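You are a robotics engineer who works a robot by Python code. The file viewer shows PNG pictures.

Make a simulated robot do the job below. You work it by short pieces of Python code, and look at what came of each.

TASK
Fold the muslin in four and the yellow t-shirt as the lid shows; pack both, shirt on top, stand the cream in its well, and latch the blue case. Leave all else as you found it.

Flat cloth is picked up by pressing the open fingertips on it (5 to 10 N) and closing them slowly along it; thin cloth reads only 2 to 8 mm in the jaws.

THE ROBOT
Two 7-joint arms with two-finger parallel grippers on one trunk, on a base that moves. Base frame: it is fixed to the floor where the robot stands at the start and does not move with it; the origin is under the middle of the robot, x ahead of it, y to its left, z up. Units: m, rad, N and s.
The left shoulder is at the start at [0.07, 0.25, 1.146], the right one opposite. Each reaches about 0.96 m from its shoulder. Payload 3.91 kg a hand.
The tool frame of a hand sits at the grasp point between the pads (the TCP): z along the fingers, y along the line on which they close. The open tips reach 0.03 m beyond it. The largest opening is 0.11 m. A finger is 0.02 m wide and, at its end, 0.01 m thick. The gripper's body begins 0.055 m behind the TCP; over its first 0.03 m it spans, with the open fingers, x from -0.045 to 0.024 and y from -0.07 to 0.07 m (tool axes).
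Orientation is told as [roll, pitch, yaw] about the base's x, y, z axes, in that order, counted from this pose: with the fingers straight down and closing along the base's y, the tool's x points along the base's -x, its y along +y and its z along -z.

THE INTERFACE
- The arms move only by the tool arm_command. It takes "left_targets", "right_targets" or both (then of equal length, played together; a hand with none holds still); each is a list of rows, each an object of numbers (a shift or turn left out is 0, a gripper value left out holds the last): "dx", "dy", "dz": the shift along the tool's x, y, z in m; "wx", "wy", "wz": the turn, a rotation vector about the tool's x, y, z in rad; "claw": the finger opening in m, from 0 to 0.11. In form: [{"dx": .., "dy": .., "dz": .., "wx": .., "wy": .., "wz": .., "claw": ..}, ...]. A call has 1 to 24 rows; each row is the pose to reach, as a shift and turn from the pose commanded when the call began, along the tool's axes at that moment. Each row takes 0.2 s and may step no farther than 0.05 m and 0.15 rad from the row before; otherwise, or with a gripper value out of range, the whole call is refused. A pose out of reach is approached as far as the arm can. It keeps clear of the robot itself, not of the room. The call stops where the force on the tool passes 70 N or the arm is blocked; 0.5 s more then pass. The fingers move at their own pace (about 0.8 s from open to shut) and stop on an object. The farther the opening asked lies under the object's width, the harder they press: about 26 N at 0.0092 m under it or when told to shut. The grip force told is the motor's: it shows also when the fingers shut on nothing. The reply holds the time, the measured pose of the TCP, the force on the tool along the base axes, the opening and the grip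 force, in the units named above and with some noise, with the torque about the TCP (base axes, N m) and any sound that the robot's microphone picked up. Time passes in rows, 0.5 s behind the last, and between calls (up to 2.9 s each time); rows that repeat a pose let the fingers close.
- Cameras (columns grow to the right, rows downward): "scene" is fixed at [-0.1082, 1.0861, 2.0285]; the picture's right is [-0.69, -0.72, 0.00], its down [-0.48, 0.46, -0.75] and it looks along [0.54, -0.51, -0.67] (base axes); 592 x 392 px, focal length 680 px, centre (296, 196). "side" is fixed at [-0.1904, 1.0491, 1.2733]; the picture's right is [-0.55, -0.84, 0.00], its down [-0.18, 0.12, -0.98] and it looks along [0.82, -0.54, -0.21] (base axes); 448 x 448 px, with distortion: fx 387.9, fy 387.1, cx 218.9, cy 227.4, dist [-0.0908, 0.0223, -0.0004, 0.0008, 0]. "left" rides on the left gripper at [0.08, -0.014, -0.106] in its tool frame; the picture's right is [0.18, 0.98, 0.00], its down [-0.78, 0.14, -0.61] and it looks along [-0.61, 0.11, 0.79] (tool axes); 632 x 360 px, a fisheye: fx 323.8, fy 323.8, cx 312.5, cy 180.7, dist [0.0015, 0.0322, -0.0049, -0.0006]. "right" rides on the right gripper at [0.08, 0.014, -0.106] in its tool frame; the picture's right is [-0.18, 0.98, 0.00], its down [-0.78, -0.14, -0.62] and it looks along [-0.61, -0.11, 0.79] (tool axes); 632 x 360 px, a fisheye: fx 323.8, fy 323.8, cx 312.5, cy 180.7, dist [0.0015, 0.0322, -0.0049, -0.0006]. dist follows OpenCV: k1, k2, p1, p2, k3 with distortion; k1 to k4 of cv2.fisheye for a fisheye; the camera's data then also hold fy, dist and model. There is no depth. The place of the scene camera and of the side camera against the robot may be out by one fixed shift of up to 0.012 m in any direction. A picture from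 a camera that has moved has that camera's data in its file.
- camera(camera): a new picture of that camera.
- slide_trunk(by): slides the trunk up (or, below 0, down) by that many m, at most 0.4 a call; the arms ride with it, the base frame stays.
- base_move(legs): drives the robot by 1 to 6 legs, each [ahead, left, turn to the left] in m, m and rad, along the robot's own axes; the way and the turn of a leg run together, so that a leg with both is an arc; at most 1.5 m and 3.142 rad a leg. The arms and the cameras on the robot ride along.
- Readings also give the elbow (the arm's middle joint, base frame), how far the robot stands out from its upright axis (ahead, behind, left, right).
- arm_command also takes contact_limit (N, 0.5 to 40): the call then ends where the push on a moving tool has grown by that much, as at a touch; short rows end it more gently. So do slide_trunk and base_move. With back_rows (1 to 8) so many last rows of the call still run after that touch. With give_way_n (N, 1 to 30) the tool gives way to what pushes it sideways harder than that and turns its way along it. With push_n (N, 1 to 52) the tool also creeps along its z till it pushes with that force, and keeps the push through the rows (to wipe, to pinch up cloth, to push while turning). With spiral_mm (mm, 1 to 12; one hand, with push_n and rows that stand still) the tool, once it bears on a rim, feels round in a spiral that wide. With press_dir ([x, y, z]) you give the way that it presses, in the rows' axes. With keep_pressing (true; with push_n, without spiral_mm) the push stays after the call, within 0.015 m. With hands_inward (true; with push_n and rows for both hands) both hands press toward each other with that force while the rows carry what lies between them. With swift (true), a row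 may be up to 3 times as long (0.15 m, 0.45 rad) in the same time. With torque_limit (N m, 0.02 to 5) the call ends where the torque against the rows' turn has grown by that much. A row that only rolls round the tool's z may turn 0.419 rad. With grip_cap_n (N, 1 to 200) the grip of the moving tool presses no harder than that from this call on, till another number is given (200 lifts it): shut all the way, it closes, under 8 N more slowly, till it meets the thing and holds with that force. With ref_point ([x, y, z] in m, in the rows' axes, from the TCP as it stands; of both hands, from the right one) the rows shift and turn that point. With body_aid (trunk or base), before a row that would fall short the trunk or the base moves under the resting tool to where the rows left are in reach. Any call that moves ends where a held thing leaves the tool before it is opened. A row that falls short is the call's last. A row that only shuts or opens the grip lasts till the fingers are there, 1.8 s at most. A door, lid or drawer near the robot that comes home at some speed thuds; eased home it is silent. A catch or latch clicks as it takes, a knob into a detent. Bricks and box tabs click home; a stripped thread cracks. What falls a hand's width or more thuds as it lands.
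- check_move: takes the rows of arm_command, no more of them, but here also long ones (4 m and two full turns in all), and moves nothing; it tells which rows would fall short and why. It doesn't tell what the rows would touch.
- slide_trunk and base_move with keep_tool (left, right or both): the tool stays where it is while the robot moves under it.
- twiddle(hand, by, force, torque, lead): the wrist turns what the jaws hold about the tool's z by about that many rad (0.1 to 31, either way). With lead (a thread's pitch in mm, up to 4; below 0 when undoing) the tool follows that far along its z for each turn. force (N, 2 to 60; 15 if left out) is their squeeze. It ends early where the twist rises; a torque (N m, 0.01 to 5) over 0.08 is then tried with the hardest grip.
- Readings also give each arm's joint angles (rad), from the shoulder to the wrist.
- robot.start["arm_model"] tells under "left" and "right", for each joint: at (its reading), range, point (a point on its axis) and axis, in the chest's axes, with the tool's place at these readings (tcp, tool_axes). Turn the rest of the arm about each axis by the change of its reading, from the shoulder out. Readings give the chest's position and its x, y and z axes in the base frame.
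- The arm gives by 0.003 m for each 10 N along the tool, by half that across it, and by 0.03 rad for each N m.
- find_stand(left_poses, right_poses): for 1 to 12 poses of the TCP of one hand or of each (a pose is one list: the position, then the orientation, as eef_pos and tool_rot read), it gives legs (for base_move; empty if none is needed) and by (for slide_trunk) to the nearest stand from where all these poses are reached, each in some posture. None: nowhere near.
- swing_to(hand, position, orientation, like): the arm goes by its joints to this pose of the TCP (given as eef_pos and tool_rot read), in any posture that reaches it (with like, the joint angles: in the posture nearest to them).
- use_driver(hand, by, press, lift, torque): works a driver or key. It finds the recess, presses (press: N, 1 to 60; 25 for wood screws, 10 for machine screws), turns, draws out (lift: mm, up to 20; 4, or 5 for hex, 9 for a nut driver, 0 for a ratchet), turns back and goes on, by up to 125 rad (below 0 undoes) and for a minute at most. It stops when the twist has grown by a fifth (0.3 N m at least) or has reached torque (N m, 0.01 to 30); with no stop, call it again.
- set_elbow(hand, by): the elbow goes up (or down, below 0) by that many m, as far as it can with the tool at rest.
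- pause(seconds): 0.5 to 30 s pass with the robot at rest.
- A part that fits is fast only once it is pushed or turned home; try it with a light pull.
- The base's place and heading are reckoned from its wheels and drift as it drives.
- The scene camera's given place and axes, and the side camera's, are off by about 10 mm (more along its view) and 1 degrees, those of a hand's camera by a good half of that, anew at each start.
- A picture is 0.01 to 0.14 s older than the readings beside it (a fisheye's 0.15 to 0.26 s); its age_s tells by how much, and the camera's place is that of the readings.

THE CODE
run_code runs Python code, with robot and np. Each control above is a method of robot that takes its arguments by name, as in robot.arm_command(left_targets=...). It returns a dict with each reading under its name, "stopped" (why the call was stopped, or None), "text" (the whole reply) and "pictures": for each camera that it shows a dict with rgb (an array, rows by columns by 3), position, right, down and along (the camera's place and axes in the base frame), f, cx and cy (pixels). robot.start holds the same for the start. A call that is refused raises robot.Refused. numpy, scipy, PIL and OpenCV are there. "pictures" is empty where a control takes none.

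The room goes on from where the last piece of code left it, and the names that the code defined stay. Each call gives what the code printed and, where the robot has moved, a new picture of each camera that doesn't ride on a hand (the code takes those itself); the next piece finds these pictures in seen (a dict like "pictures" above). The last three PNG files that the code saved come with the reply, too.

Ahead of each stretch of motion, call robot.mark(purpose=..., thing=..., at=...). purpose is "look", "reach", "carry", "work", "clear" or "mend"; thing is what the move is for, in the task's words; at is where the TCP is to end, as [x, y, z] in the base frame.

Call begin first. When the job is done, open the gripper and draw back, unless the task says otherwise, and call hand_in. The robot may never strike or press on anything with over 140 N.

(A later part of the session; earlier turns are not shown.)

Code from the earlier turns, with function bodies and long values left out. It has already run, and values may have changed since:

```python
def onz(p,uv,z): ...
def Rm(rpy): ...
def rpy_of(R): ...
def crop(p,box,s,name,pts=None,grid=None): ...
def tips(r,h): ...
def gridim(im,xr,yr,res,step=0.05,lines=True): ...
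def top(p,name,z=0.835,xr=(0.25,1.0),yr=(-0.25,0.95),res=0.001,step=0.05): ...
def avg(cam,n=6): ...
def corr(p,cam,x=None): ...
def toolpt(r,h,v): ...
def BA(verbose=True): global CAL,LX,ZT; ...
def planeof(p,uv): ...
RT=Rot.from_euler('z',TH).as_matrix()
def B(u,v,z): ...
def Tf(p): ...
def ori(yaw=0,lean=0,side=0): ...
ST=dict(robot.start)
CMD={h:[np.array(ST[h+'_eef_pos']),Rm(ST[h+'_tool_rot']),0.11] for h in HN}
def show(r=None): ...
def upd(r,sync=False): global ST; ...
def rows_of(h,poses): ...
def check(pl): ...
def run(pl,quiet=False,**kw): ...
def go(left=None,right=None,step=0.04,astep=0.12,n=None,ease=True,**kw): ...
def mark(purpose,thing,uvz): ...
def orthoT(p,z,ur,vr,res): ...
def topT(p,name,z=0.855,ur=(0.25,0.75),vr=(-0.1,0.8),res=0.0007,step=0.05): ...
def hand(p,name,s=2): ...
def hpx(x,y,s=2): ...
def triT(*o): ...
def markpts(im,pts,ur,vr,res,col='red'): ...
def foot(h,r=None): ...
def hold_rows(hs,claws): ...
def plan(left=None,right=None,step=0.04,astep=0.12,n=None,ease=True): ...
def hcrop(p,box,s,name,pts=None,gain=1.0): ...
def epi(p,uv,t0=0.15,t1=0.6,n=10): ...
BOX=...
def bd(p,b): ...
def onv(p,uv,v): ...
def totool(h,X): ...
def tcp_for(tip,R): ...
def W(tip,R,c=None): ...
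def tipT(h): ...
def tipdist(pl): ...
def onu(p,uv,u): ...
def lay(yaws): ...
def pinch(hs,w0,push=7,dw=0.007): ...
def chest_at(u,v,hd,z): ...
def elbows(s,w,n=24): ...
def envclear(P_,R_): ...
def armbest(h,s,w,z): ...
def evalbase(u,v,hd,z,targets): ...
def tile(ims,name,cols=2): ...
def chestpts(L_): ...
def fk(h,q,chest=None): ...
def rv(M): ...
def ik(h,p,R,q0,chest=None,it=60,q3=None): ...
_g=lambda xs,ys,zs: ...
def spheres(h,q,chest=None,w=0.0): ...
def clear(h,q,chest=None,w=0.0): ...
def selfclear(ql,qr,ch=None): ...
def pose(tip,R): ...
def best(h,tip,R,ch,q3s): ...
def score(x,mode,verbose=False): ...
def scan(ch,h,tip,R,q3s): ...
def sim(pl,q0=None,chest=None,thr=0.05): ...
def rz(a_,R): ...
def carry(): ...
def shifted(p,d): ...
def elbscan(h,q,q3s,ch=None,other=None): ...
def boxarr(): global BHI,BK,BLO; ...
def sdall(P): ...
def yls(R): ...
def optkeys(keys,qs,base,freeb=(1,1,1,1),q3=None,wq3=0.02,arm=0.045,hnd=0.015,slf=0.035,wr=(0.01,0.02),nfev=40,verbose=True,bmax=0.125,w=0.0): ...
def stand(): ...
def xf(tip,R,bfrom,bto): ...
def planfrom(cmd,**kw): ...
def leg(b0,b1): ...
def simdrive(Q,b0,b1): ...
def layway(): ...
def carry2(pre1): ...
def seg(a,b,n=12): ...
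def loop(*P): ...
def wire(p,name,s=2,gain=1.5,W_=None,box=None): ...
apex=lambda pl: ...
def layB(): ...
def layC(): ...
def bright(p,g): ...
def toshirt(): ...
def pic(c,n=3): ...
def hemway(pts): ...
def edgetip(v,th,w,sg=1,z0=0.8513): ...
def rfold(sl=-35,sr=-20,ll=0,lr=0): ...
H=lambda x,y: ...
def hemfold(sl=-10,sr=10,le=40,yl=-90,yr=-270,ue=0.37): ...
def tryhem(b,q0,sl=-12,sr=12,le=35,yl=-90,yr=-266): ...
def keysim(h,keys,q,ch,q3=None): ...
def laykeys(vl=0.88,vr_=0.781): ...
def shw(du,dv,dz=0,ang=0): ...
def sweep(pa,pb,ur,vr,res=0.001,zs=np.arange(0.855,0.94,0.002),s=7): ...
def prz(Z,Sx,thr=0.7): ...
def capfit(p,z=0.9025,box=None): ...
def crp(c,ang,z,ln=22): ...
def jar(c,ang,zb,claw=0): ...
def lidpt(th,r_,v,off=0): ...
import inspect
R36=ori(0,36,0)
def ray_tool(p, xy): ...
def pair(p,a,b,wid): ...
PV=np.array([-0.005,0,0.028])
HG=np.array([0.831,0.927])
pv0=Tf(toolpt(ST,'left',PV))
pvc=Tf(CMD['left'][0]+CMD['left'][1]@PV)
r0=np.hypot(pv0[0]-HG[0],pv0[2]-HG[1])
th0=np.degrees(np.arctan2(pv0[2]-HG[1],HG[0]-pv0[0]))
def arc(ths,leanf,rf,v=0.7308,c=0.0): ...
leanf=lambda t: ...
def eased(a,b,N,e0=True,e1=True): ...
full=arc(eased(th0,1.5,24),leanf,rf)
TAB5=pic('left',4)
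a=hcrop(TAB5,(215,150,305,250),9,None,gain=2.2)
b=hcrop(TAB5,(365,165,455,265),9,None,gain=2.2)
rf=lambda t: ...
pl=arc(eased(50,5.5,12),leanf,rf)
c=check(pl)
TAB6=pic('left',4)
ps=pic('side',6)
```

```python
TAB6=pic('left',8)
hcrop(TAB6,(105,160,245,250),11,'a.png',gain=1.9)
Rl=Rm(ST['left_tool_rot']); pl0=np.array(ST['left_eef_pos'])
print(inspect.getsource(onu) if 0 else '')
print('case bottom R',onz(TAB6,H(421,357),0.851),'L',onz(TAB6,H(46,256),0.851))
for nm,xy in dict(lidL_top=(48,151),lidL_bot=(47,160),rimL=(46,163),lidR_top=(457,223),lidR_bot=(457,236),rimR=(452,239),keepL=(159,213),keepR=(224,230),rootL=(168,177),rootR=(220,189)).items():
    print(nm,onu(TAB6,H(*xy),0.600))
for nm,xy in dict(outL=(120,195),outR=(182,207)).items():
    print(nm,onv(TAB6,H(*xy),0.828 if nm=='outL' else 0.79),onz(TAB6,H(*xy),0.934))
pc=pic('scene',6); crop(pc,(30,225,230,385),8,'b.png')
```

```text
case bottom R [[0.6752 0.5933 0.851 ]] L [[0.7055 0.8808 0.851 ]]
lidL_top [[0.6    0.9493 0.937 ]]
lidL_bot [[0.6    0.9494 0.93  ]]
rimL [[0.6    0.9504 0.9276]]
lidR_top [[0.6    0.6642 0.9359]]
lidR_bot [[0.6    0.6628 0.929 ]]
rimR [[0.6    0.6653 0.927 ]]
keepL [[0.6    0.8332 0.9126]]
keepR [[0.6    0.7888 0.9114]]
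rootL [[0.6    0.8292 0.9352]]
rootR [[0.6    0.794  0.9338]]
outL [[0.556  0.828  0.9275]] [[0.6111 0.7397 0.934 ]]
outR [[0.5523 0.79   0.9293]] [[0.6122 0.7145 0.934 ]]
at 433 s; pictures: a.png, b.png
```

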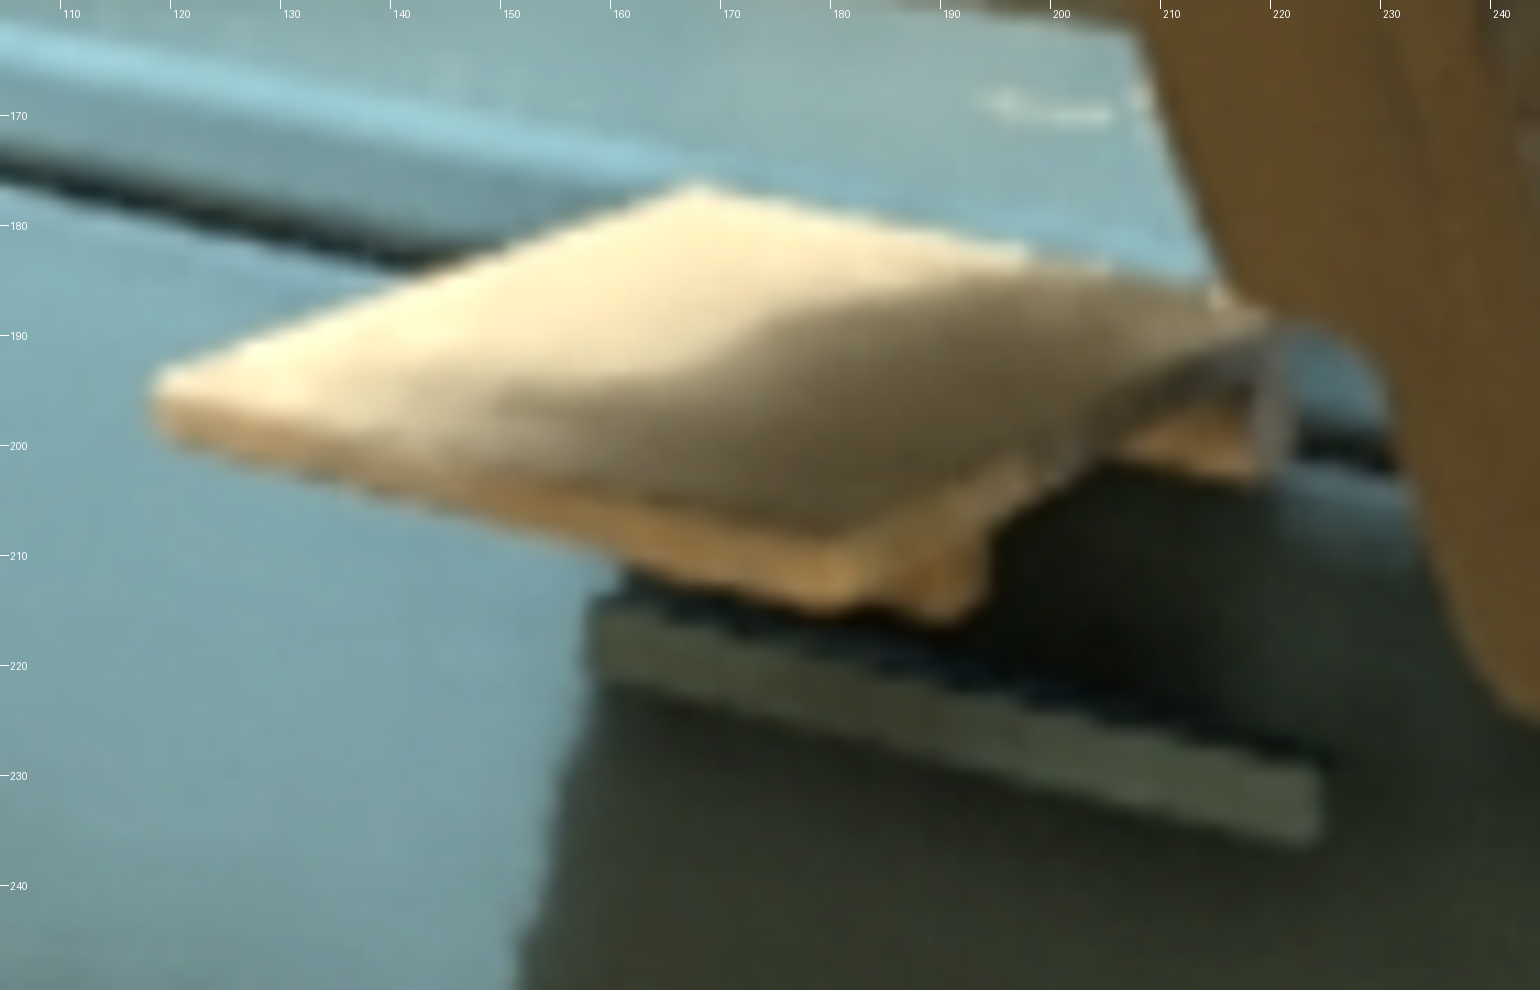

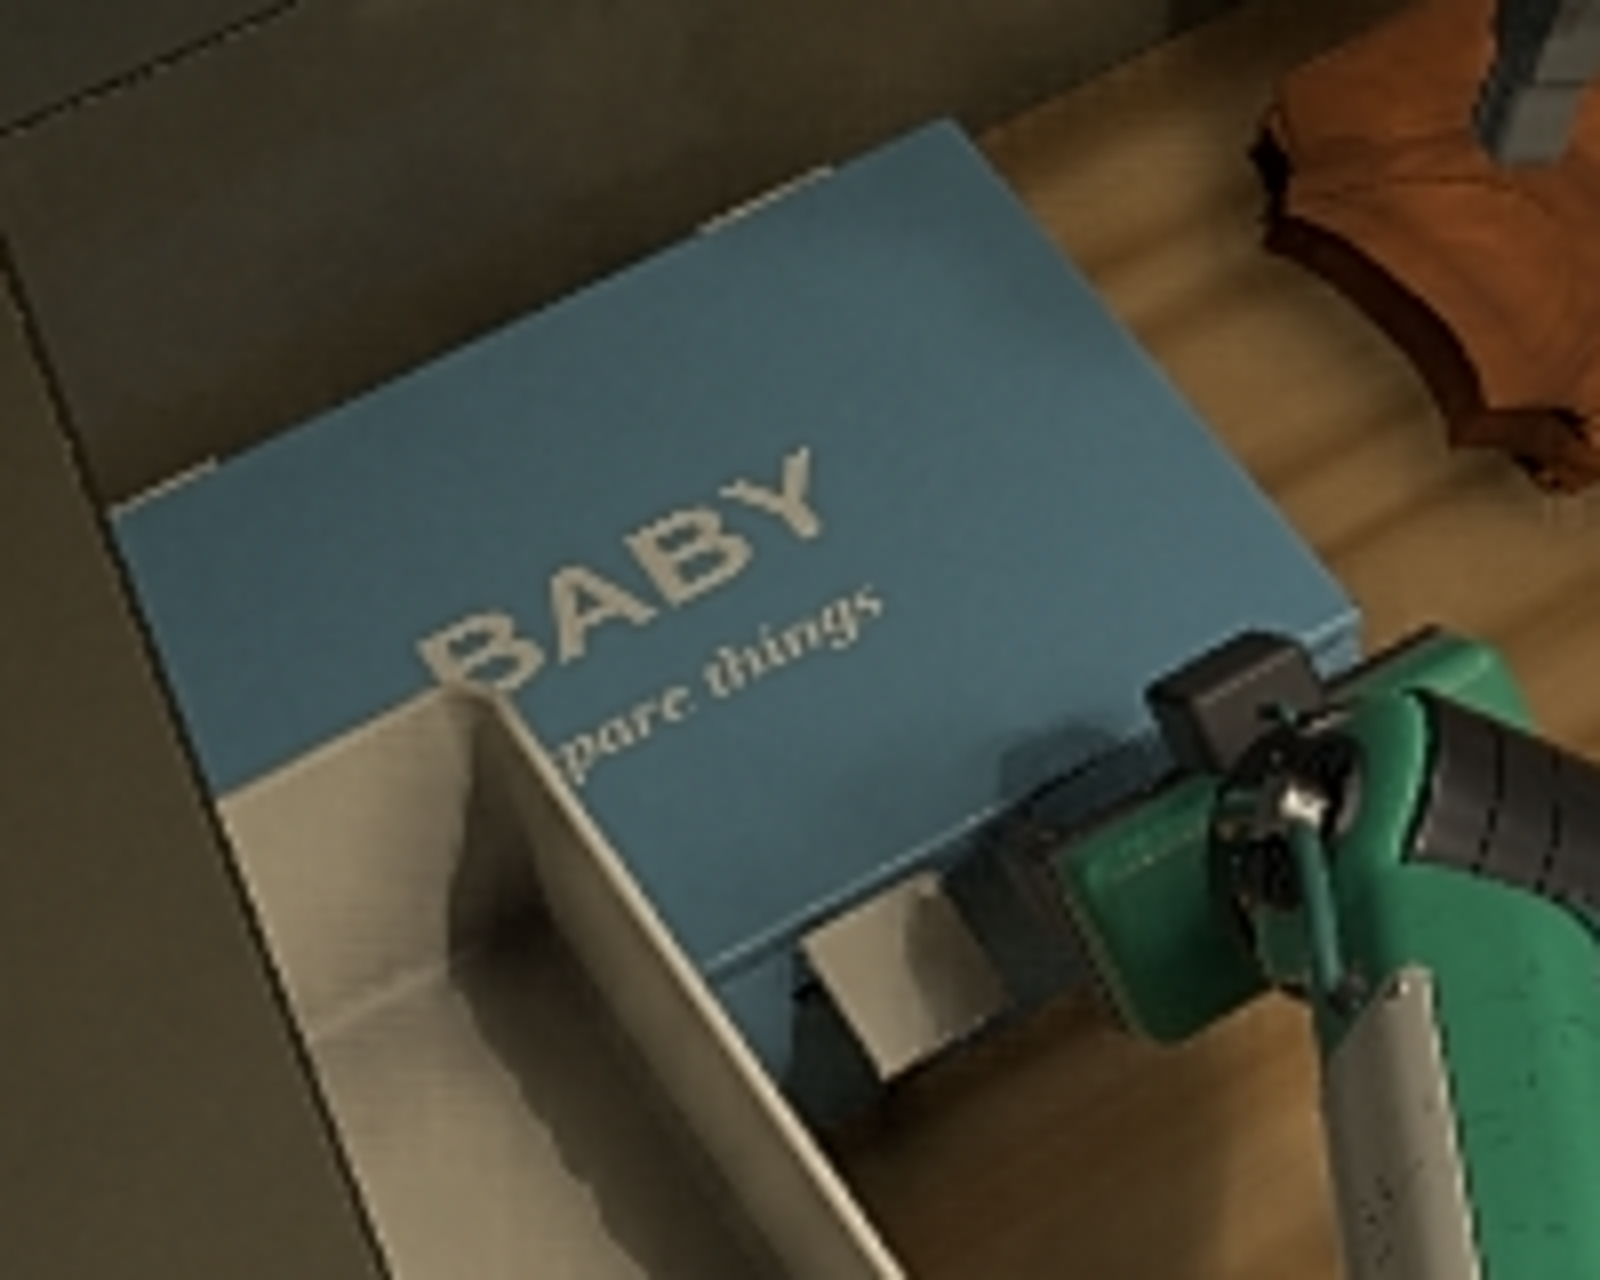

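```python
BOX['lidc']=([0.599,0.663,0.925],[0.832,0.953,0.937])
for tip,o in [((0.68,0.70,0.942),(-98,0,24)),((0.68,0.74,0.942),(-98,0,30)),((0.67,0.77,0.943),(-98,0,35)),((0.67,0.79,0.943),(-105,0,38)),((0.66,0.78,0.943),(-112,0,35))]:
    print(tip,o)
    pl=plan(right=[W((tip[0],0.66,0.975),ori(*o),0),W((tip[0],tip[1]-0.01,0.96),ori(*o),0),W(tip,ori(*o),0)])
    sim(pl); check(pl)
```

```text
(0.68, 0.7, 0.942) (-98, 0, 24)
right elbow [0.62 0.25 1.17] q [ 1.27  0.02 -1.41  0.95 -1.85  1.1   0.  ] err 0.0 lim {} {'cright': (0.04, 'finger'), 'lidc': (0.027, 'finger')}
  self (0.07, 'body', 'body')
check: every row is in reach
(0.68, 0.74, 0.942) (-98, 0, 30)
right elbow [0.6  0.27 1.16] q [ 1.25 -0.05 -1.37  0.82 -1.84  0.99 -0.07] err 0.0 lim {} {'lidc': (0.025, 'finger')}
  self (0.065, 'body', 'body')
check: every row is in reach
(0.67, 0.77, 0.943) (-98, 0, 35)
right elbow [0.58 0.29 1.16] q [ 1.23 -0.1  -1.35  0.76 -1.85  0.9  -0.1 ] err 0.0 lim {} {'lidc': (0.024, 'finger')}
  self (0.052, 'body', 'body')
check: every row is in reach
(0.67, 0.79, 0.943) (-105, 0, 38)
right elbow [0.57 0.3  1.16] q [ 1.22 -0.16 -1.31  0.67 -1.84  0.85 -0.05] err 0.0001 lim {} {'lidc': (0.021, 'finger')}
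  self (0.052, 'body', 'body')
check: every row is in reach
(0.66, 0.78, 0.943) (-112, 0, 35)
right elbow [0.57 0.3  1.16] q [ 1.23 -0.14 -1.33  0.74 -1.88  0.91  0.14] err 0.0001 lim {} {'lidc': (0.022, 'finger')}
  self (0.042, 'body', 'body')
check: every row is in reach
at 433 s; pictures: scene, side
```

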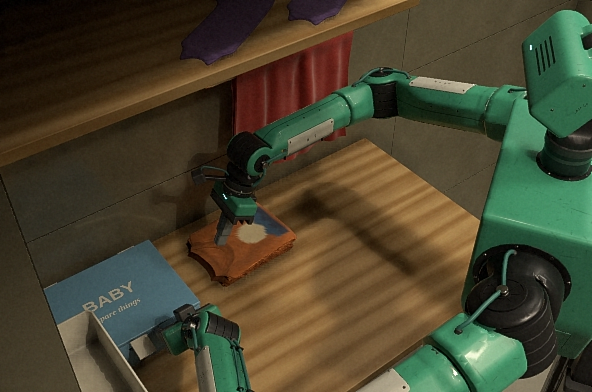

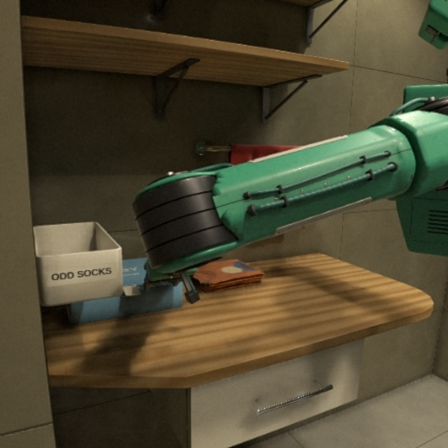

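```python
print(tipT('left'),tipT('right'))
RR=ori(-100,0,35)
def mk(Ra,Rb):
    t0=Tf(CMD['left'][0]+CMD['left'][1]@np.array([0,0,0.03])); R0=CMD['left'][1]
    A=plan(left=[W(t0+[-0.001,0,0.001],R0,0.076),W((0.567,0.733,0.949),R0,0.070),W((0.562,0.770,0.960),ori(3,48,7),0.02),W((0.566,0.810,0.952),Ra,0.0)],
           right=[W((0.67,0.575,0.985),ori(-98,0,24.5),0),W((0.672,0.65,0.980),ori(-99,0,28),0),W((0.675,0.735,0.968),ori(-100,0,33),0),W((0.675,0.780,0.947),RR,0)],step=0.03)
    last={h:A[h][-1] for h in A}
    Bp=planfrom(last,left=[W((0.567,0.810,0.927),Ra,0),W((0.571,0.810,0.908),Ra,0),W((0.577,0.810,0.897),Rb,0),W((0.590,0.810,0.893),Rb,0)],step=0.01)
    return A,Bp
for Ra,Rb in [(ori(6,46,14),ori(6,50,14)),(ori(8,48,8),ori(8,50,8)),(ori(12,48,6),ori(12,50,6)),(ori(10,50,12),ori(10,52,12))]:
    A,Bp=mk(Ra,Rb); print(len(A['left']),len(Bp['left']))
    Q=sim(A); sim(Bp,q0=Q)
    print()
```

```text
[0.5843 0.7302 0.929 ] [0.6695 0.5655 0.9849]
10 8
left elbow [0.07 0.86 1.21] q [ 1.26  0.97 -1.66  1.8   0.56 -0.7   0.89] err 0.0002 lim {} {'bin': (0.015, 'body'), 'cfront': (0.044, 'finger'), 'lidc': (0.037, 'finger')}
right elbow [0.57 0.3  1.16] q [ 1.25 -0.15 -1.33  0.68 -1.83  0.9  -0.12] err 0.0001 lim {} {'towel': (0.05, 'elbow'), 'lidc': (0.027, 'finger')}
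  self (0.07, 'body', 'body')
left elbow [0.09 0.85 1.17] q [ 1.11  0.89 -1.61  1.66  0.34 -0.58  1.02] err 0.0002 lim {} {'bin': (0.015, 'body'), 'table': (0.037, 'cam'), 'cfront': (0.023, 'finger'), 'lidc': (0.024, 'finger')}
  self (0.07, 'body', 'body')

10 8
left elbow [0.06 0.86 1.21] q [ 1.26  0.99 -1.66  1.77  0.68 -0.57  0.86] err 0.0002 lim {} {'bin': (0.004, 'body'), 'cfront': (0.044, 'finger'), 'lidc': (0.037, 'finger')}
right elbow [0.57 0.3  1.16] q [ 1.25 -0.15 -1.33  0.68 -1.83  0.9  -0.12] err 0.0001 lim {} {'towel': (0.05, 'elbow'), 'lidc': (0.027, 'finger')}
  self (0.076, 'body', 'body')
left elbow [0.09 0.85 1.17] q [ 1.13  0.9  -1.62  1.63  0.51 -0.47  0.94] err 0.0002 lim {} {'bin': (0.004, 'body'), 'table': (0.042, 'cam'), 'cfront': (0.023, 'finger'), 'lidc': (0.024, 'finger')}
  self (0.072, 'body', 'body')

10 8
left elbow [0.06 0.86 1.21] q [ 1.26  1.   -1.66  1.76  0.75 -0.54  0.87] err 0.0002 lim {} {'bin': (0.001, 'body'), 'cfront': (0.044, 'finger'), 'lidc': (0.037, 'finger')}
right elbow [0.57 0.3  1.16] q [ 1.25 -0.15 -1.33  0.68 -1.83  0.9  -0.12] err 0.0001 lim {} {'towel': (0.05, 'elbow'), 'lidc': (0.027, 'finger')}
  self (0.076, 'body', 'body')
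left elbow [0.08 0.85 1.17] q [ 1.14  0.91 -1.62  1.62  0.59 -0.44  0.95] err 0.0002 lim {} {'bin': (0.001, 'body'), 'table': (0.044, 'cam'), 'cfront': (0.023, 'finger'), 'lidc': (0.023, 'finger')}
  self (0.068, 'body', 'body')

10 8
left elbow [0.06 0.86 1.2 ] q [ 1.2   0.99 -1.61  1.8   0.5  -0.62  0.99] err 0.0002 lim {} {'bin': (0.01, 'body'), 'cfront': (0.044, 'finger'), 'lidc': (0.037, 'finger')}
right elbow [0.57 0.3  1.16] q [ 1.25 -0.15 -1.33  0.68 -1.83  0.9  -0.12] err 0.0001 lim {} {'towel': (0.05, 'elbow'), 'lidc': (0.027, 'finger')}
  self (0.074, 'body', 'body')
left elbow [0.08 0.85 1.16] q [ 1.07  0.9  -1.57  1.65  0.33 -0.53  1.08] err 0.0002 lim {} {'bin': (0.01, 'body'), 'table': (0.033, 'cam'), 'cfront': (0.023, 'finger'), 'lidc': (0.024, 'finger')}
  self (0.074, 'body', 'body')
at 433 s; pictures: none, as the robot has not moved
```

```python
for Ra,Rb in [(ori(4,46,19),ori(4,48,19)),(ori(6,46,20),ori(6,48,19)),(ori(0,48,18),ori(0,50,16))]:
    A,Bp=mk(Ra,Rb); print(len(A['left']),len(Bp['left']))
    print((RT.T@Ra).round(2))
    Q=sim(A); sim(Bp,q0=Q)
    print(Tf(Bp['left'][-1][0]+Bp['left'][-1][1]@np.array([0.08,-0.014,-0.106])))
    for sx in(1,-1):
        print([Tf(Bp['left'][-1][0]+Bp['left'][-1][1]@np.array([0.01*sx,0.01*sy,0.03])).tolist() for sy in(1,-1)])
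    print()
```

```text
10 8
[[-0.69 -0.17  0.71]
 [ 0.06  0.95  0.29]
 [-0.72  0.24 -0.65]]
left elbow [0.08 0.86 1.2 ] q [ 1.24  0.95 -1.65  1.82  0.44 -0.79  0.92] err 0.0002 lim {} {'bin': (0.023, 'body'), 'cfront': (0.044, 'finger'), 'lidc': (0.037, 'finger')}
right elbow [0.57 0.3  1.16] q [ 1.25 -0.15 -1.33  0.68 -1.83  0.9  -0.12] err 0.0001 lim {} {'towel': (0.05, 'elbow'), 'lidc': (0.027, 'finger')}
  self (0.069, 'body', 'body')
left elbow [0.1  0.85 1.17] q [ 1.13  0.86 -1.64  1.68  0.28 -0.7   1.01] err 0.0002 lim {} {'bin': (0.024, 'body'), 'table': (0.039, 'cam'), 'cfront': (0.021, 'finger'), 'lidc': (0.024, 'finger')}
  self (0.065, 'body', 'body')
[0.4404 0.7624 0.9143]
[[0.5816216906280249, 0.820186472046266, 0.8878970871731806], [0.5851483404037833, 0.8010789178268329, 0.8831574550027937]]
[[0.5948516595962171, 0.8189210821731677, 0.9028425449972064], [0.5983783093719754, 0.7998135279537345, 0.8981029128268194]]

10 8
[[-0.68 -0.2   0.7 ]
 [ 0.03  0.95  0.31]
 [-0.73  0.23 -0.64]]
left elbow [0.08 0.86 1.2 ] q [ 1.23  0.95 -1.64  1.83  0.42 -0.81  0.96] err 0.0002 lim {} {'bin': (0.025, 'body'), 'cfront': (0.044, 'finger'), 'lidc': (0.037, 'finger')}
right elbow [0.57 0.3  1.16] q [ 1.25 -0.15 -1.33  0.68 -1.83  0.9  -0.12] err 0.0001 lim {} {'towel': (0.05, 'elbow'), 'lidc': (0.027, 'finger')}
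  self (0.067, 'body', 'body')
left elbow [0.1  0.85 1.16] q [ 1.12  0.86 -1.63  1.68  0.28 -0.7   1.04] err 0.0002 lim {} {'bin': (0.025, 'body'), 'table': (0.039, 'cam'), 'cfront': (0.021, 'finger'), 'lidc': (0.023, 'finger')}
  self (0.065, 'body', 'body')
[0.4413 0.7598 0.9141]
[[0.5814574739896401, 0.8198689254448392, 0.8875566958631245], [0.5854436946840216, 0.8007288495614643, 0.883341539904642]]
[[0.5945563053159787, 0.8192711504385358, 0.902658460095358], [0.5985425260103601, 0.8001310745551609, 0.8984433041368757]]

10 8
[[-0.67 -0.12  0.73]
 [ 0.12  0.95  0.27]
 [-0.73  0.27 -0.63]]
left elbow [0.07 0.86 1.2 ] q [ 1.24  0.96 -1.66  1.82  0.4  -0.74  0.88] err 0.0001 lim {} {'bin': (0.02, 'body'), 'cfront': (0.044, 'finger'), 'lidc': (0.037, 'finger')}
right elbow [0.57 0.3  1.16] q [ 1.25 -0.15 -1.33  0.68 -1.83  0.9  -0.12] err 0.0001 lim {} {'towel': (0.05, 'elbow'), 'lidc': (0.027, 'finger')}
  self (0.073, 'body', 'body')
left elbow [0.09 0.85 1.17] q [ 1.13  0.88 -1.64  1.67  0.28 -0.62  0.97] err 0.0002 lim {} {'bin': (0.024, 'body'), 'table': (0.036, 'cam'), 'cfront': (0.023, 'finger'), 'lidc': (0.025, 'finger')}
  self (0.069, 'body', 'body')
[0.4372 0.7727 0.912 ]
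[[0.5824130969681893, 0.8207721910298206, 0.8878620234719342], [0.5846842470558967, 0.801498959057887, 0.8830262808572842]]
[[0.5953157529441034, 0.8185010409421132, 0.9029737191427156], [0.597586903031811, 0.7992278089701795, 0.8981379765280656]]
at 433 s; pictures: none, as the robot has not moved
```

```python
Ra=ori(1,47,19)
t0=Tf(CMD['left'][0]+CMD['left'][1]@np.array([0,0,0.03])); R0=CMD['left'][1]
cm={'left':[CMD['left'][0],R0,0.076]}
A=planfrom(cm,left=[W((0.567,0.733,0.949),R0,0.074),W((0.562,0.770,0.962),ori(1,48,9),0.02),W((0.567,0.812,0.953),Ra,0.0)],
       right=[W((0.671,0.63,0.982),ori(-99,0,27),0),W((0.675,0.725,0.970),ori(-100,0,32),0),W((0.675,0.780,0.949),RR,0)],step=0.032)
A['left']=[(CMD['left'][0].copy(),R0.copy(),0.076)]+A['left']; A['right']=[(CMD['right'][0].copy(),CMD['right'][1].copy(),0.0)]+A['right']
for (p,R,c_),(p2,R2,c2) in zip(A['left'],A['right']): print(Tf(p+R@np.array([0,0,0.03])),round(c_,3),Tf(p2+R2@np.array([0,0,0.03])))
sim(A); c=check(A)
if 'every row' in c['text']:
    mark('reach','latch of the blue case',Tf(A['left'][-1][0]))
    r=run(A)
    print(tipT('left'),tipT('right'))
    if not r['stopped']:
        mark('work','lid of the blue case (hold it down)',Tf(A['right'][-1][0])-[0,0,0.006])
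        dn=(CMD['right'][1].T@np.array([0,0,-1.0])).round(4).tolist()
        r=robot.arm_command(right_targets=[{},{},{}],push_n=18,press_dir=dn,keep_pressing=True); upd(r,sync=False)
        CMD['right'][0]=np.array(r['right_eef_pos'])
        print([l for l in r['text'].split('\n') if not l.startswith(('left_','right_'))]); show(r); print(tipT('right'))
LT0=pic('left',5); hcrop(LT0,(0,0,632,360),2.4,'a.png',gain=1.7)
```

```text
[0.5843 0.7302 0.929 ] 0.076 [0.6695 0.5655 0.9849]
[0.5824 0.7301 0.9319] 0.076 [0.6699 0.571  0.9841]
[0.5806 0.73   0.9348] 0.076 [0.6701 0.5767 0.9834]
[0.5787 0.73   0.9376] 0.075 [0.6704 0.5827 0.9827]
[0.5767 0.7301 0.9403] 0.075 [0.6706 0.589  0.9821]
[0.5747 0.7304 0.9429] 0.075 [0.6708 0.596  0.9816]
[0.5727 0.7308 0.9452] 0.075 [0.6709 0.6035 0.9813]
[0.5706 0.7313 0.9472] 0.075 [0.671  0.6118 0.9812]
[0.5687 0.7321 0.9485] 0.074 [0.671  0.6208 0.9814]
[0.567  0.7331 0.9491] 0.074 [0.671  0.6307 0.982 ]
[0.5673 0.7359 0.9515] 0.065 [0.672  0.6459 0.9809]
[0.567  0.741  0.9532] 0.057 [0.6731 0.6631 0.9794]
[0.5662 0.7478 0.9546] 0.048 [0.6742 0.6809 0.9775]
[0.565  0.7553 0.9561] 0.04 [0.675  0.6977 0.9754]
[0.5636 0.7625 0.9581] 0.031 [0.6754 0.7121 0.9731]
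[0.5623 0.7685 0.9609] 0.023 [0.6752 0.7226 0.9707]
[0.5621 0.7743 0.9598] 0.018 [0.6751 0.7317 0.9676]
[0.5623 0.7803 0.9571] 0.015 [0.6753 0.741  0.9644]
[0.5628 0.7858 0.955 ] 0.013 [0.6755 0.7494 0.9615]
[0.5634 0.7908 0.9536] 0.011 [0.6756 0.7567 0.9589]
[0.564  0.7953 0.9526] 0.009 [0.6757 0.7629 0.9567]
[0.5646 0.7993 0.9521] 0.007 [0.6757 0.768  0.9547]
[0.5652 0.803  0.9519] 0.005 [0.6756 0.7722 0.953 ]
[0.5658 0.8062 0.952 ] 0.003 [0.6755 0.7755 0.9516]
[0.5664 0.8092 0.9524] 0.002 [0.6753 0.7781 0.9502]
[0.567 0.812 0.953] 0.0 [0.675 0.78  0.949]
left elbow [0.07 0.86 1.2 ] q [ 1.21  0.96 -1.62  1.82  0.42 -0.78  0.86] err 0.0001 lim {} {'bin': (0.019, 'body'), 'table': (-0.016, 'cam'), 'cfront': (0.044, 'finger'), 'lidc': (0.036, 'finger')}
right elbow [0.58 0.3  1.2 ] q [ 1.36 -0.14 -1.64  0.68 -1.52  0.79 -0.1 ] err 0.1184 lim {2: 0.05} {'towel': (0.05, 'elbow'), 'lidc': (0.029, 'finger')}
  self (0.07, 'body', 'body')
check: right hand would fall short: row 9, 10, 11, 12, 13, 14, 15, 16, 17, 18, 19, 20 (row 9: the arm is stretched; short by 0.013 m and 0.105 rad; another posture of the arm reaches the last pose; with body_aid the robot looks for a place from which the rows are in reach)
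at 433 s; pictures: scene, side, a.png
```

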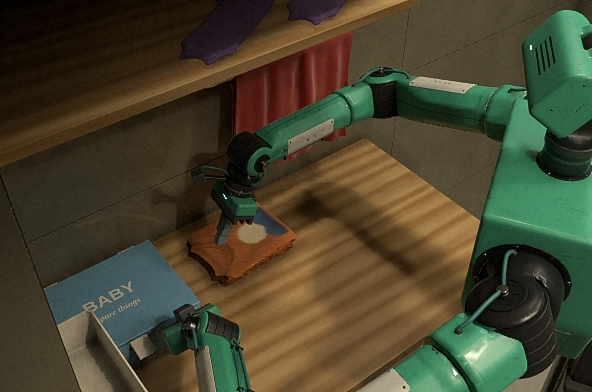

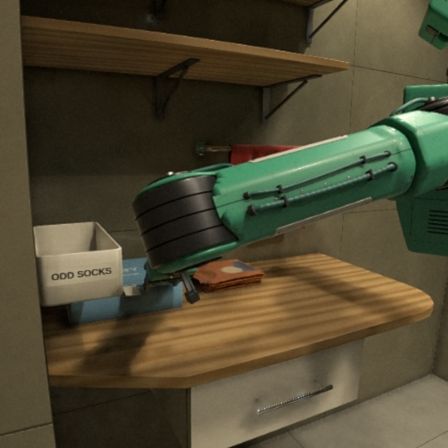

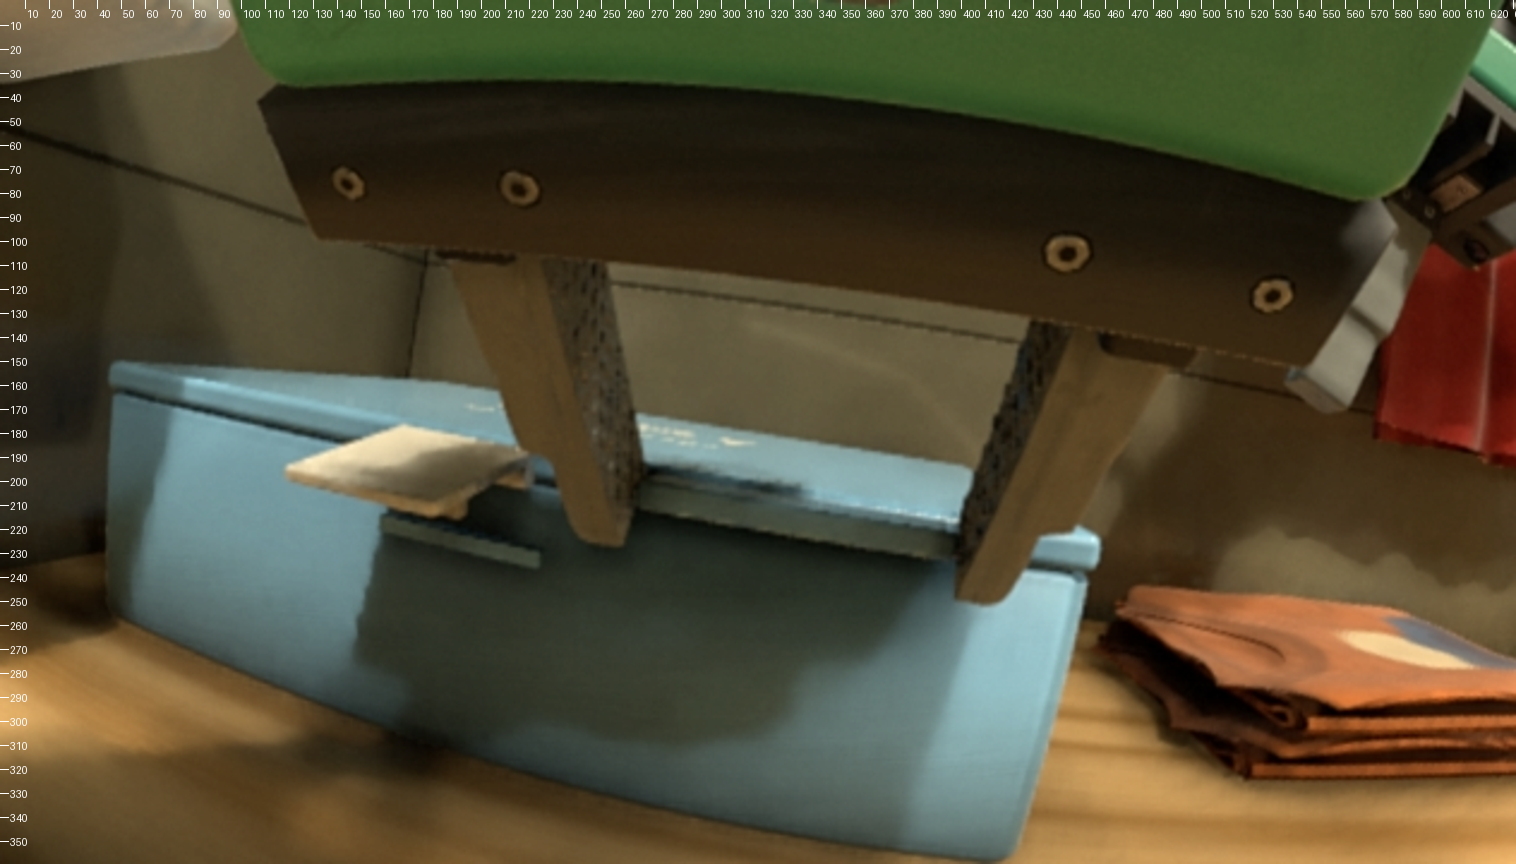

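```python
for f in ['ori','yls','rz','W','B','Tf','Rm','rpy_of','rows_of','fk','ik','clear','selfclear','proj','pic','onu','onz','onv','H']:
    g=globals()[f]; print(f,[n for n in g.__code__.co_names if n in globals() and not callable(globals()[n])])
Rkeep=R0
R0=np.diag([-1.,1,-1])
print(np.abs(ori(1,47,19)-Ra).max(),np.abs(ori(-100,0,35)-RR).max(),np.abs(ori(0,36,0)-R36).max())
print(np.abs(Rm(ST['left_tool_rot'])-CMD['left'][1]).max(),np.abs(Rm(ST['right_tool_rot'])-CMD['right'][1]).max())
print(Tf(CMD['left'][0]),Tf(ST['left_eef_pos']),CMD['left'][2])
```

```text
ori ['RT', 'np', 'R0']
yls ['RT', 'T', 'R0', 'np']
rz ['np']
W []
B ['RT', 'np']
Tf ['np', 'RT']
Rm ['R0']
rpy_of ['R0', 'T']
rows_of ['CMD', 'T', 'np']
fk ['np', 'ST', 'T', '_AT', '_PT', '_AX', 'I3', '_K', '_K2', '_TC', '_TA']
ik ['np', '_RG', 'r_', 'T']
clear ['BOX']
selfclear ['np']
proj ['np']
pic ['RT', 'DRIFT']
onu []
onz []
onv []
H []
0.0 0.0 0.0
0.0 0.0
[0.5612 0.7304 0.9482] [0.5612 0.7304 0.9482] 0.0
at 433 s; pictures: none, as the robot has not moved
```

```python
Rtab=CMD['left'][1].copy()
cm={'left':[CMD['left'][0],Rtab,0.076]}
A=planfrom(cm,left=[W((0.567,0.733,0.949),Rtab,0.074),W((0.562,0.770,0.962),ori(1,48,9),0.02),W((0.567,0.812,0.953),Ra,0.0)],
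       right=[W((0.671,0.63,0.982),ori(-99,0,27),0),W((0.675,0.725,0.970),ori(-100,0,32),0),W((0.675,0.780,0.949),RR,0)],step=0.032)
A['left']=[(CMD['left'][0].copy(),Rtab.copy(),0.076)]+A['left']; A['right']=[(CMD['right'][0].copy(),CMD['right'][1].copy(),0.0)]+A['right']
for (p,R,c_),(p2,R2,c2) in zip(A['left'],A['right']): print(Tf(p+R@np.array([0,0,0.03])),round(c_,3),np.round(yls(R),1),Tf(p2+R2@np.array([0,0,0.03])),np.round(yls(R2),1))
Q=sim(A); c=check(A)
```

```text
[0.5843 0.7302 0.929 ] 0.076 [-0. 50. -0.] [0.6695 0.5655 0.9849] [-98.   0.  24.]
[0.5771 0.73   0.9362] 0.075 [-0. 50. -0.] [0.6699 0.5852 0.9845] [-98.   0.  25.]
[0.5698 0.7311 0.9439] 0.075 [-0. 50. -0.] [0.6704 0.6093 0.9833] [-99.   0.  26.]
[0.5667 0.7349 0.9509] 0.068 [-0. 50.  1.] [0.6714 0.6399 0.9813] [-99.  -0.  28.]
[0.565  0.7463 0.9574] 0.049 [ 0. 49.  4.] [0.673  0.6752 0.9779] [-99.  -0.  29.]
[0.5629 0.7624 0.9615] 0.029 [ 1. 48.  7.] [0.6746 0.7101 0.9728] [-100.   -0.   31.]
[0.5619 0.779  0.9613] 0.015 [ 1. 48. 12.] [0.6752 0.7395 0.9662] [-100.    0.   33.]
[0.5643 0.7963 0.9577] 0.007 [ 1. 47. 16.] [0.6752 0.762  0.9574] [-100.    0.   34.]
[0.567 0.812 0.953] 0.0 [ 1. 47. 19.] [0.675 0.78  0.949] [-100.    0.   35.]
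left elbow [0.07 0.86 1.2 ] q [ 1.24  0.96 -1.66  1.82  0.42 -0.77  0.89] err 0.0002 lim {} {'bin': (0.019, 'body'), 'cfront': (0.044, 'finger'), 'lidc': (0.036, 'finger')}
right elbow [0.57 0.3  1.16] q [ 1.25 -0.15 -1.33  0.68 -1.83  0.91 -0.12] err 0.0 lim {} {'towel': (0.05, 'elbow'), 'lidc': (0.029, 'finger')}
  self (0.07, 'body', 'body')
check: every row is in reach
at 433 s; pictures: scene, side
```

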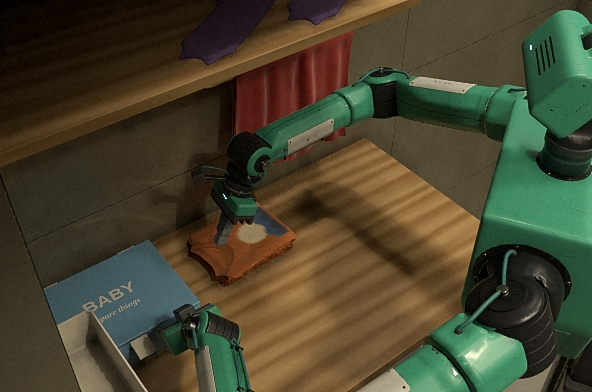

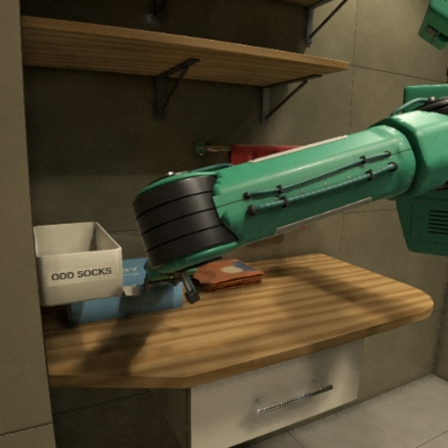

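```python
for xy in [(97,10),(88,20),(40,27),(0,35)]: print(xy,Tf(np.ravel(onz(LT0,H(*xy),1.015))))
lo,hi=BOX['bin']
segs=[np.array([B(*(np.array(a)+(np.array(b)-np.array(a))*t)) for t in np.linspace(0,1,12)]) for a,b in [((hi[0],lo[1],lo[2]),(hi[0],hi[1],lo[2])),((hi[0],lo[1],lo[2]),(lo[0]+0.12,lo[1],lo[2])),((hi[0],lo[1],lo[2]),(hi[0],lo[1],hi[2])),((hi[0],lo[1],hi[2]),(lo[0],lo[1],hi[2]))]]
wire(LT0,'a.png',s=4,gain=1.8,W_=segs,box=(0,0,300,200))
wire(pic('scene',3),'b.png',s=6,gain=1.3,W_=segs,box=(30,250,260,392))
```

```text
(97, 10) [0.5426 0.8544 1.015 ]
(88, 20) [0.5523 0.8714 1.015 ]
(40, 27) [0.5516 0.9178 1.015 ]
(0, 35) [0.5515 0.9724 1.015 ]
at 433 s; pictures: a.png, b.png
```

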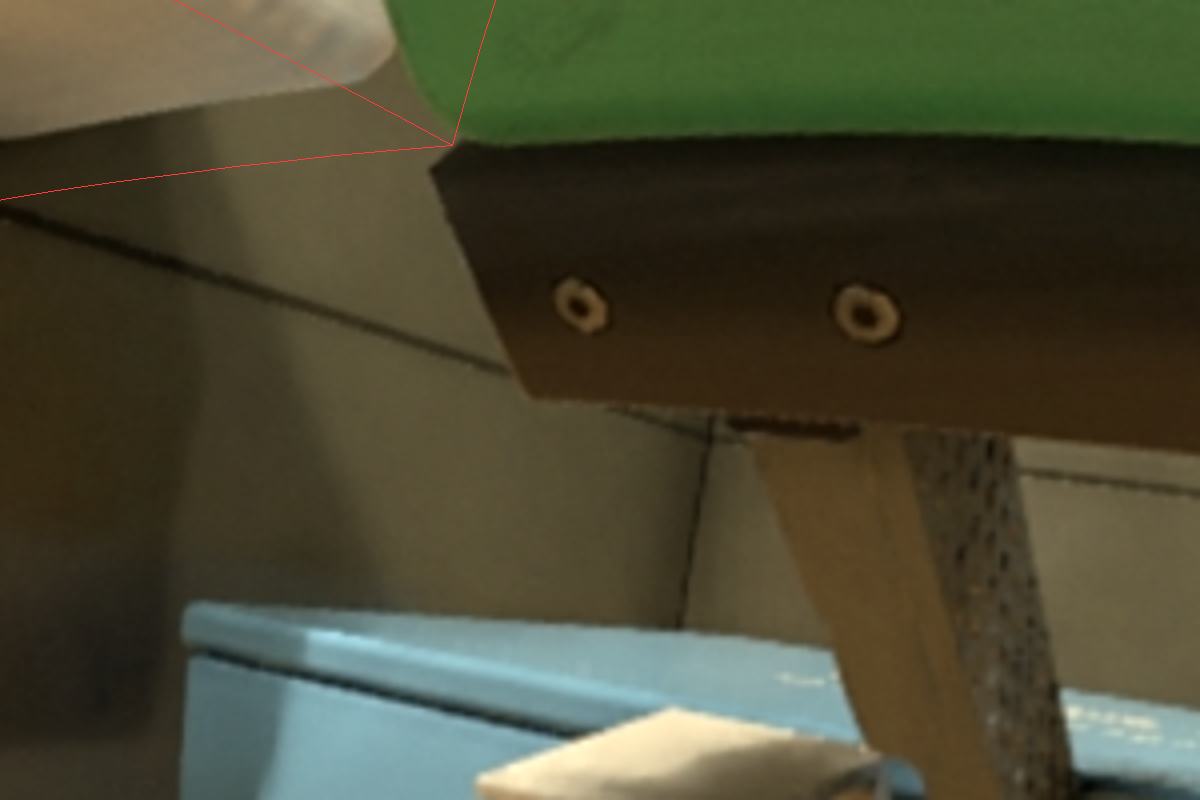

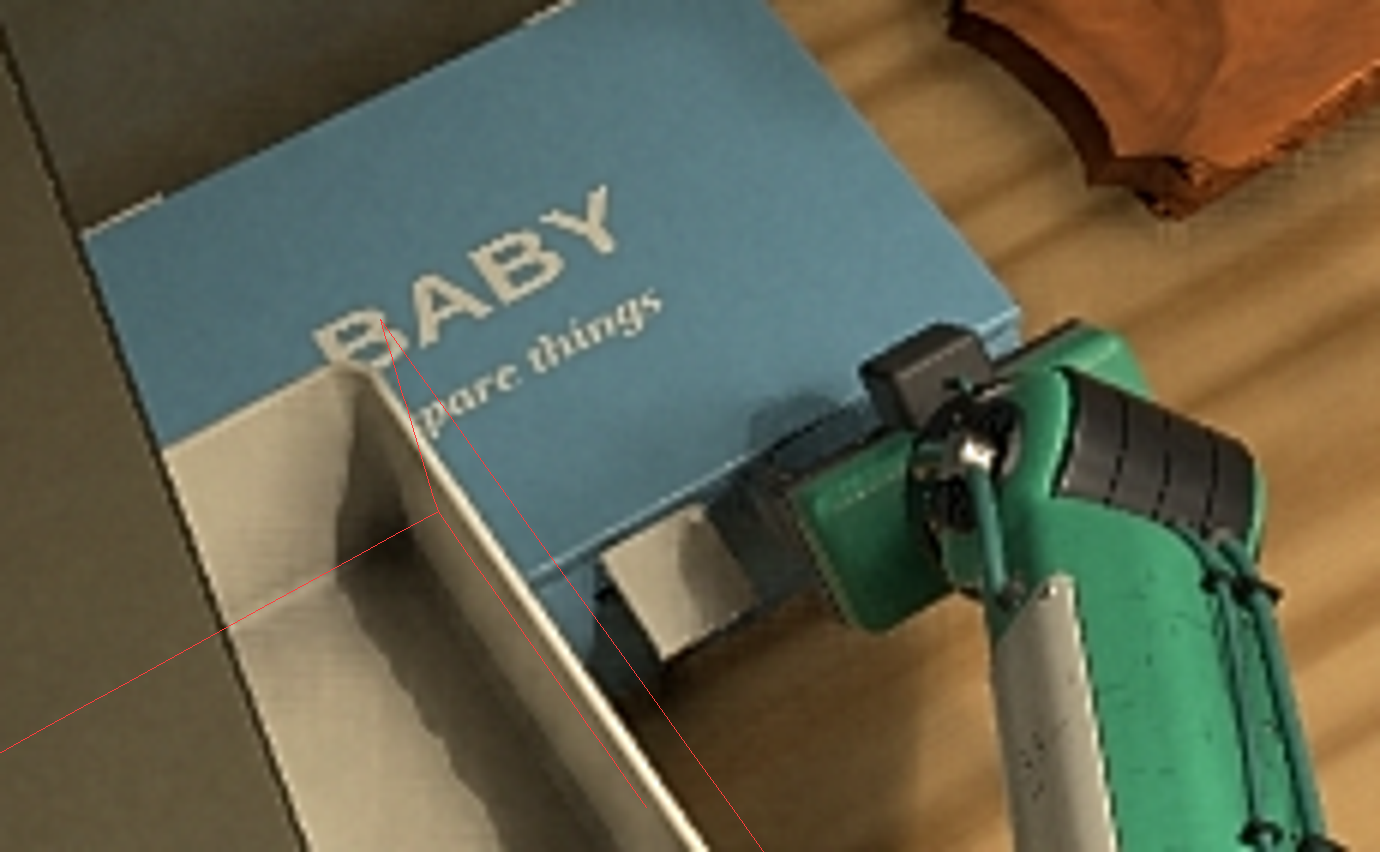

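```python
mark('reach','latch of the blue case',Tf(A['left'][-1][0]))
r=run(A)
print(tipT('left'),tipT('right'))
if not r['stopped']:
    mark('work','lid of the blue case (hold it down)',Tf(A['right'][-1][0])-[0,0,0.006])
    dn=(CMD['right'][1].T@np.array([0,0,-1.0])).round(4).tolist()
    r=robot.arm_command(right_targets=[{'dz':0.0},{'dz':0.0}],push_n=18,press_dir=dn,keep_pressing=True); upd(r,sync=False)
    CMD['right'][0]=np.array(r['right_eef_pos'])
    print([l for l in r['text'].split('\n') if not l.startswith(('left_','right_'))]); show(r); print(tipT('right'))
LT0=pic('left',5); hcrop(LT0,(0,0,632,360),2.4,'a.png',gain=1.7)
```

```text
| left joints allow a turn about the tool's z of: [4.712, -3.665] / right joints allow a turn about the tool's z of: [3.142, -2.793]
t 436.2 stopped None
  left uvz [0.5459 0.8027 0.9715] rpyT [ 23.8 -46.   -9.1] w 0.0102 g 0.1 F [-1.0, 0.1, 0.7] elb [0.072 0.859 1.204] q [1.24, 0.96, -1.65, 1.84, 0.41, -0.79, 0.89]
  right uvz [0.6751 0.762  0.974 ] rpyT [  -6.7   34.5 -101.9] w 0.0 g 19.1 F [0.0, -0.2, 0.4] elb [0.578 0.291 1.165] q [1.25, -0.12, -1.34, 0.72, -1.84, 0.91, -0.09]
[0.5673 0.8115 0.9524] [0.6752 0.7793 0.9494]
['time: 437.1', "right joints allow a turn about the tool's z of: [3.142, -2.793]", 'trunk travel left (down, up): [-0.72, 0.22]', 'robot x, y, heading: [0.1278, 0.2031, 0.43]', 'stands out: [0.81, 0.29, 0.64, 0.32]', 'chest position: [0.1293, 0.2095, 1.2859]', 'chest axes: [[0.9095, 0.4156, -0.0036], [-0.4156, 0.9096, -0.0014], [0.0027, 0.0027, 1.0]]']
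t 437.1 stopped None
  left uvz [0.5453 0.802  0.9715] rpyT [ 23.6 -46.   -9. ] w 0.0 g 10.7 F [-0.9, 0.0, 0.9] elb [0.072 0.859 1.204] q [1.24, 0.96, -1.65, 1.83, 0.41, -0.79, 0.89]
  right uvz [0.675  0.7621 0.966 ] rpyT [  -6.6   34.8 -101.8] w 0.0 g 18.5 F [1.3, 0.6, 6.6] elb [0.574 0.293 1.161] q [1.24, -0.13, -1.34, 0.7, -1.84, 0.89, -0.11]
[0.6751 0.7795 0.9415]
at 437 s; pictures: scene, side, a.png
```

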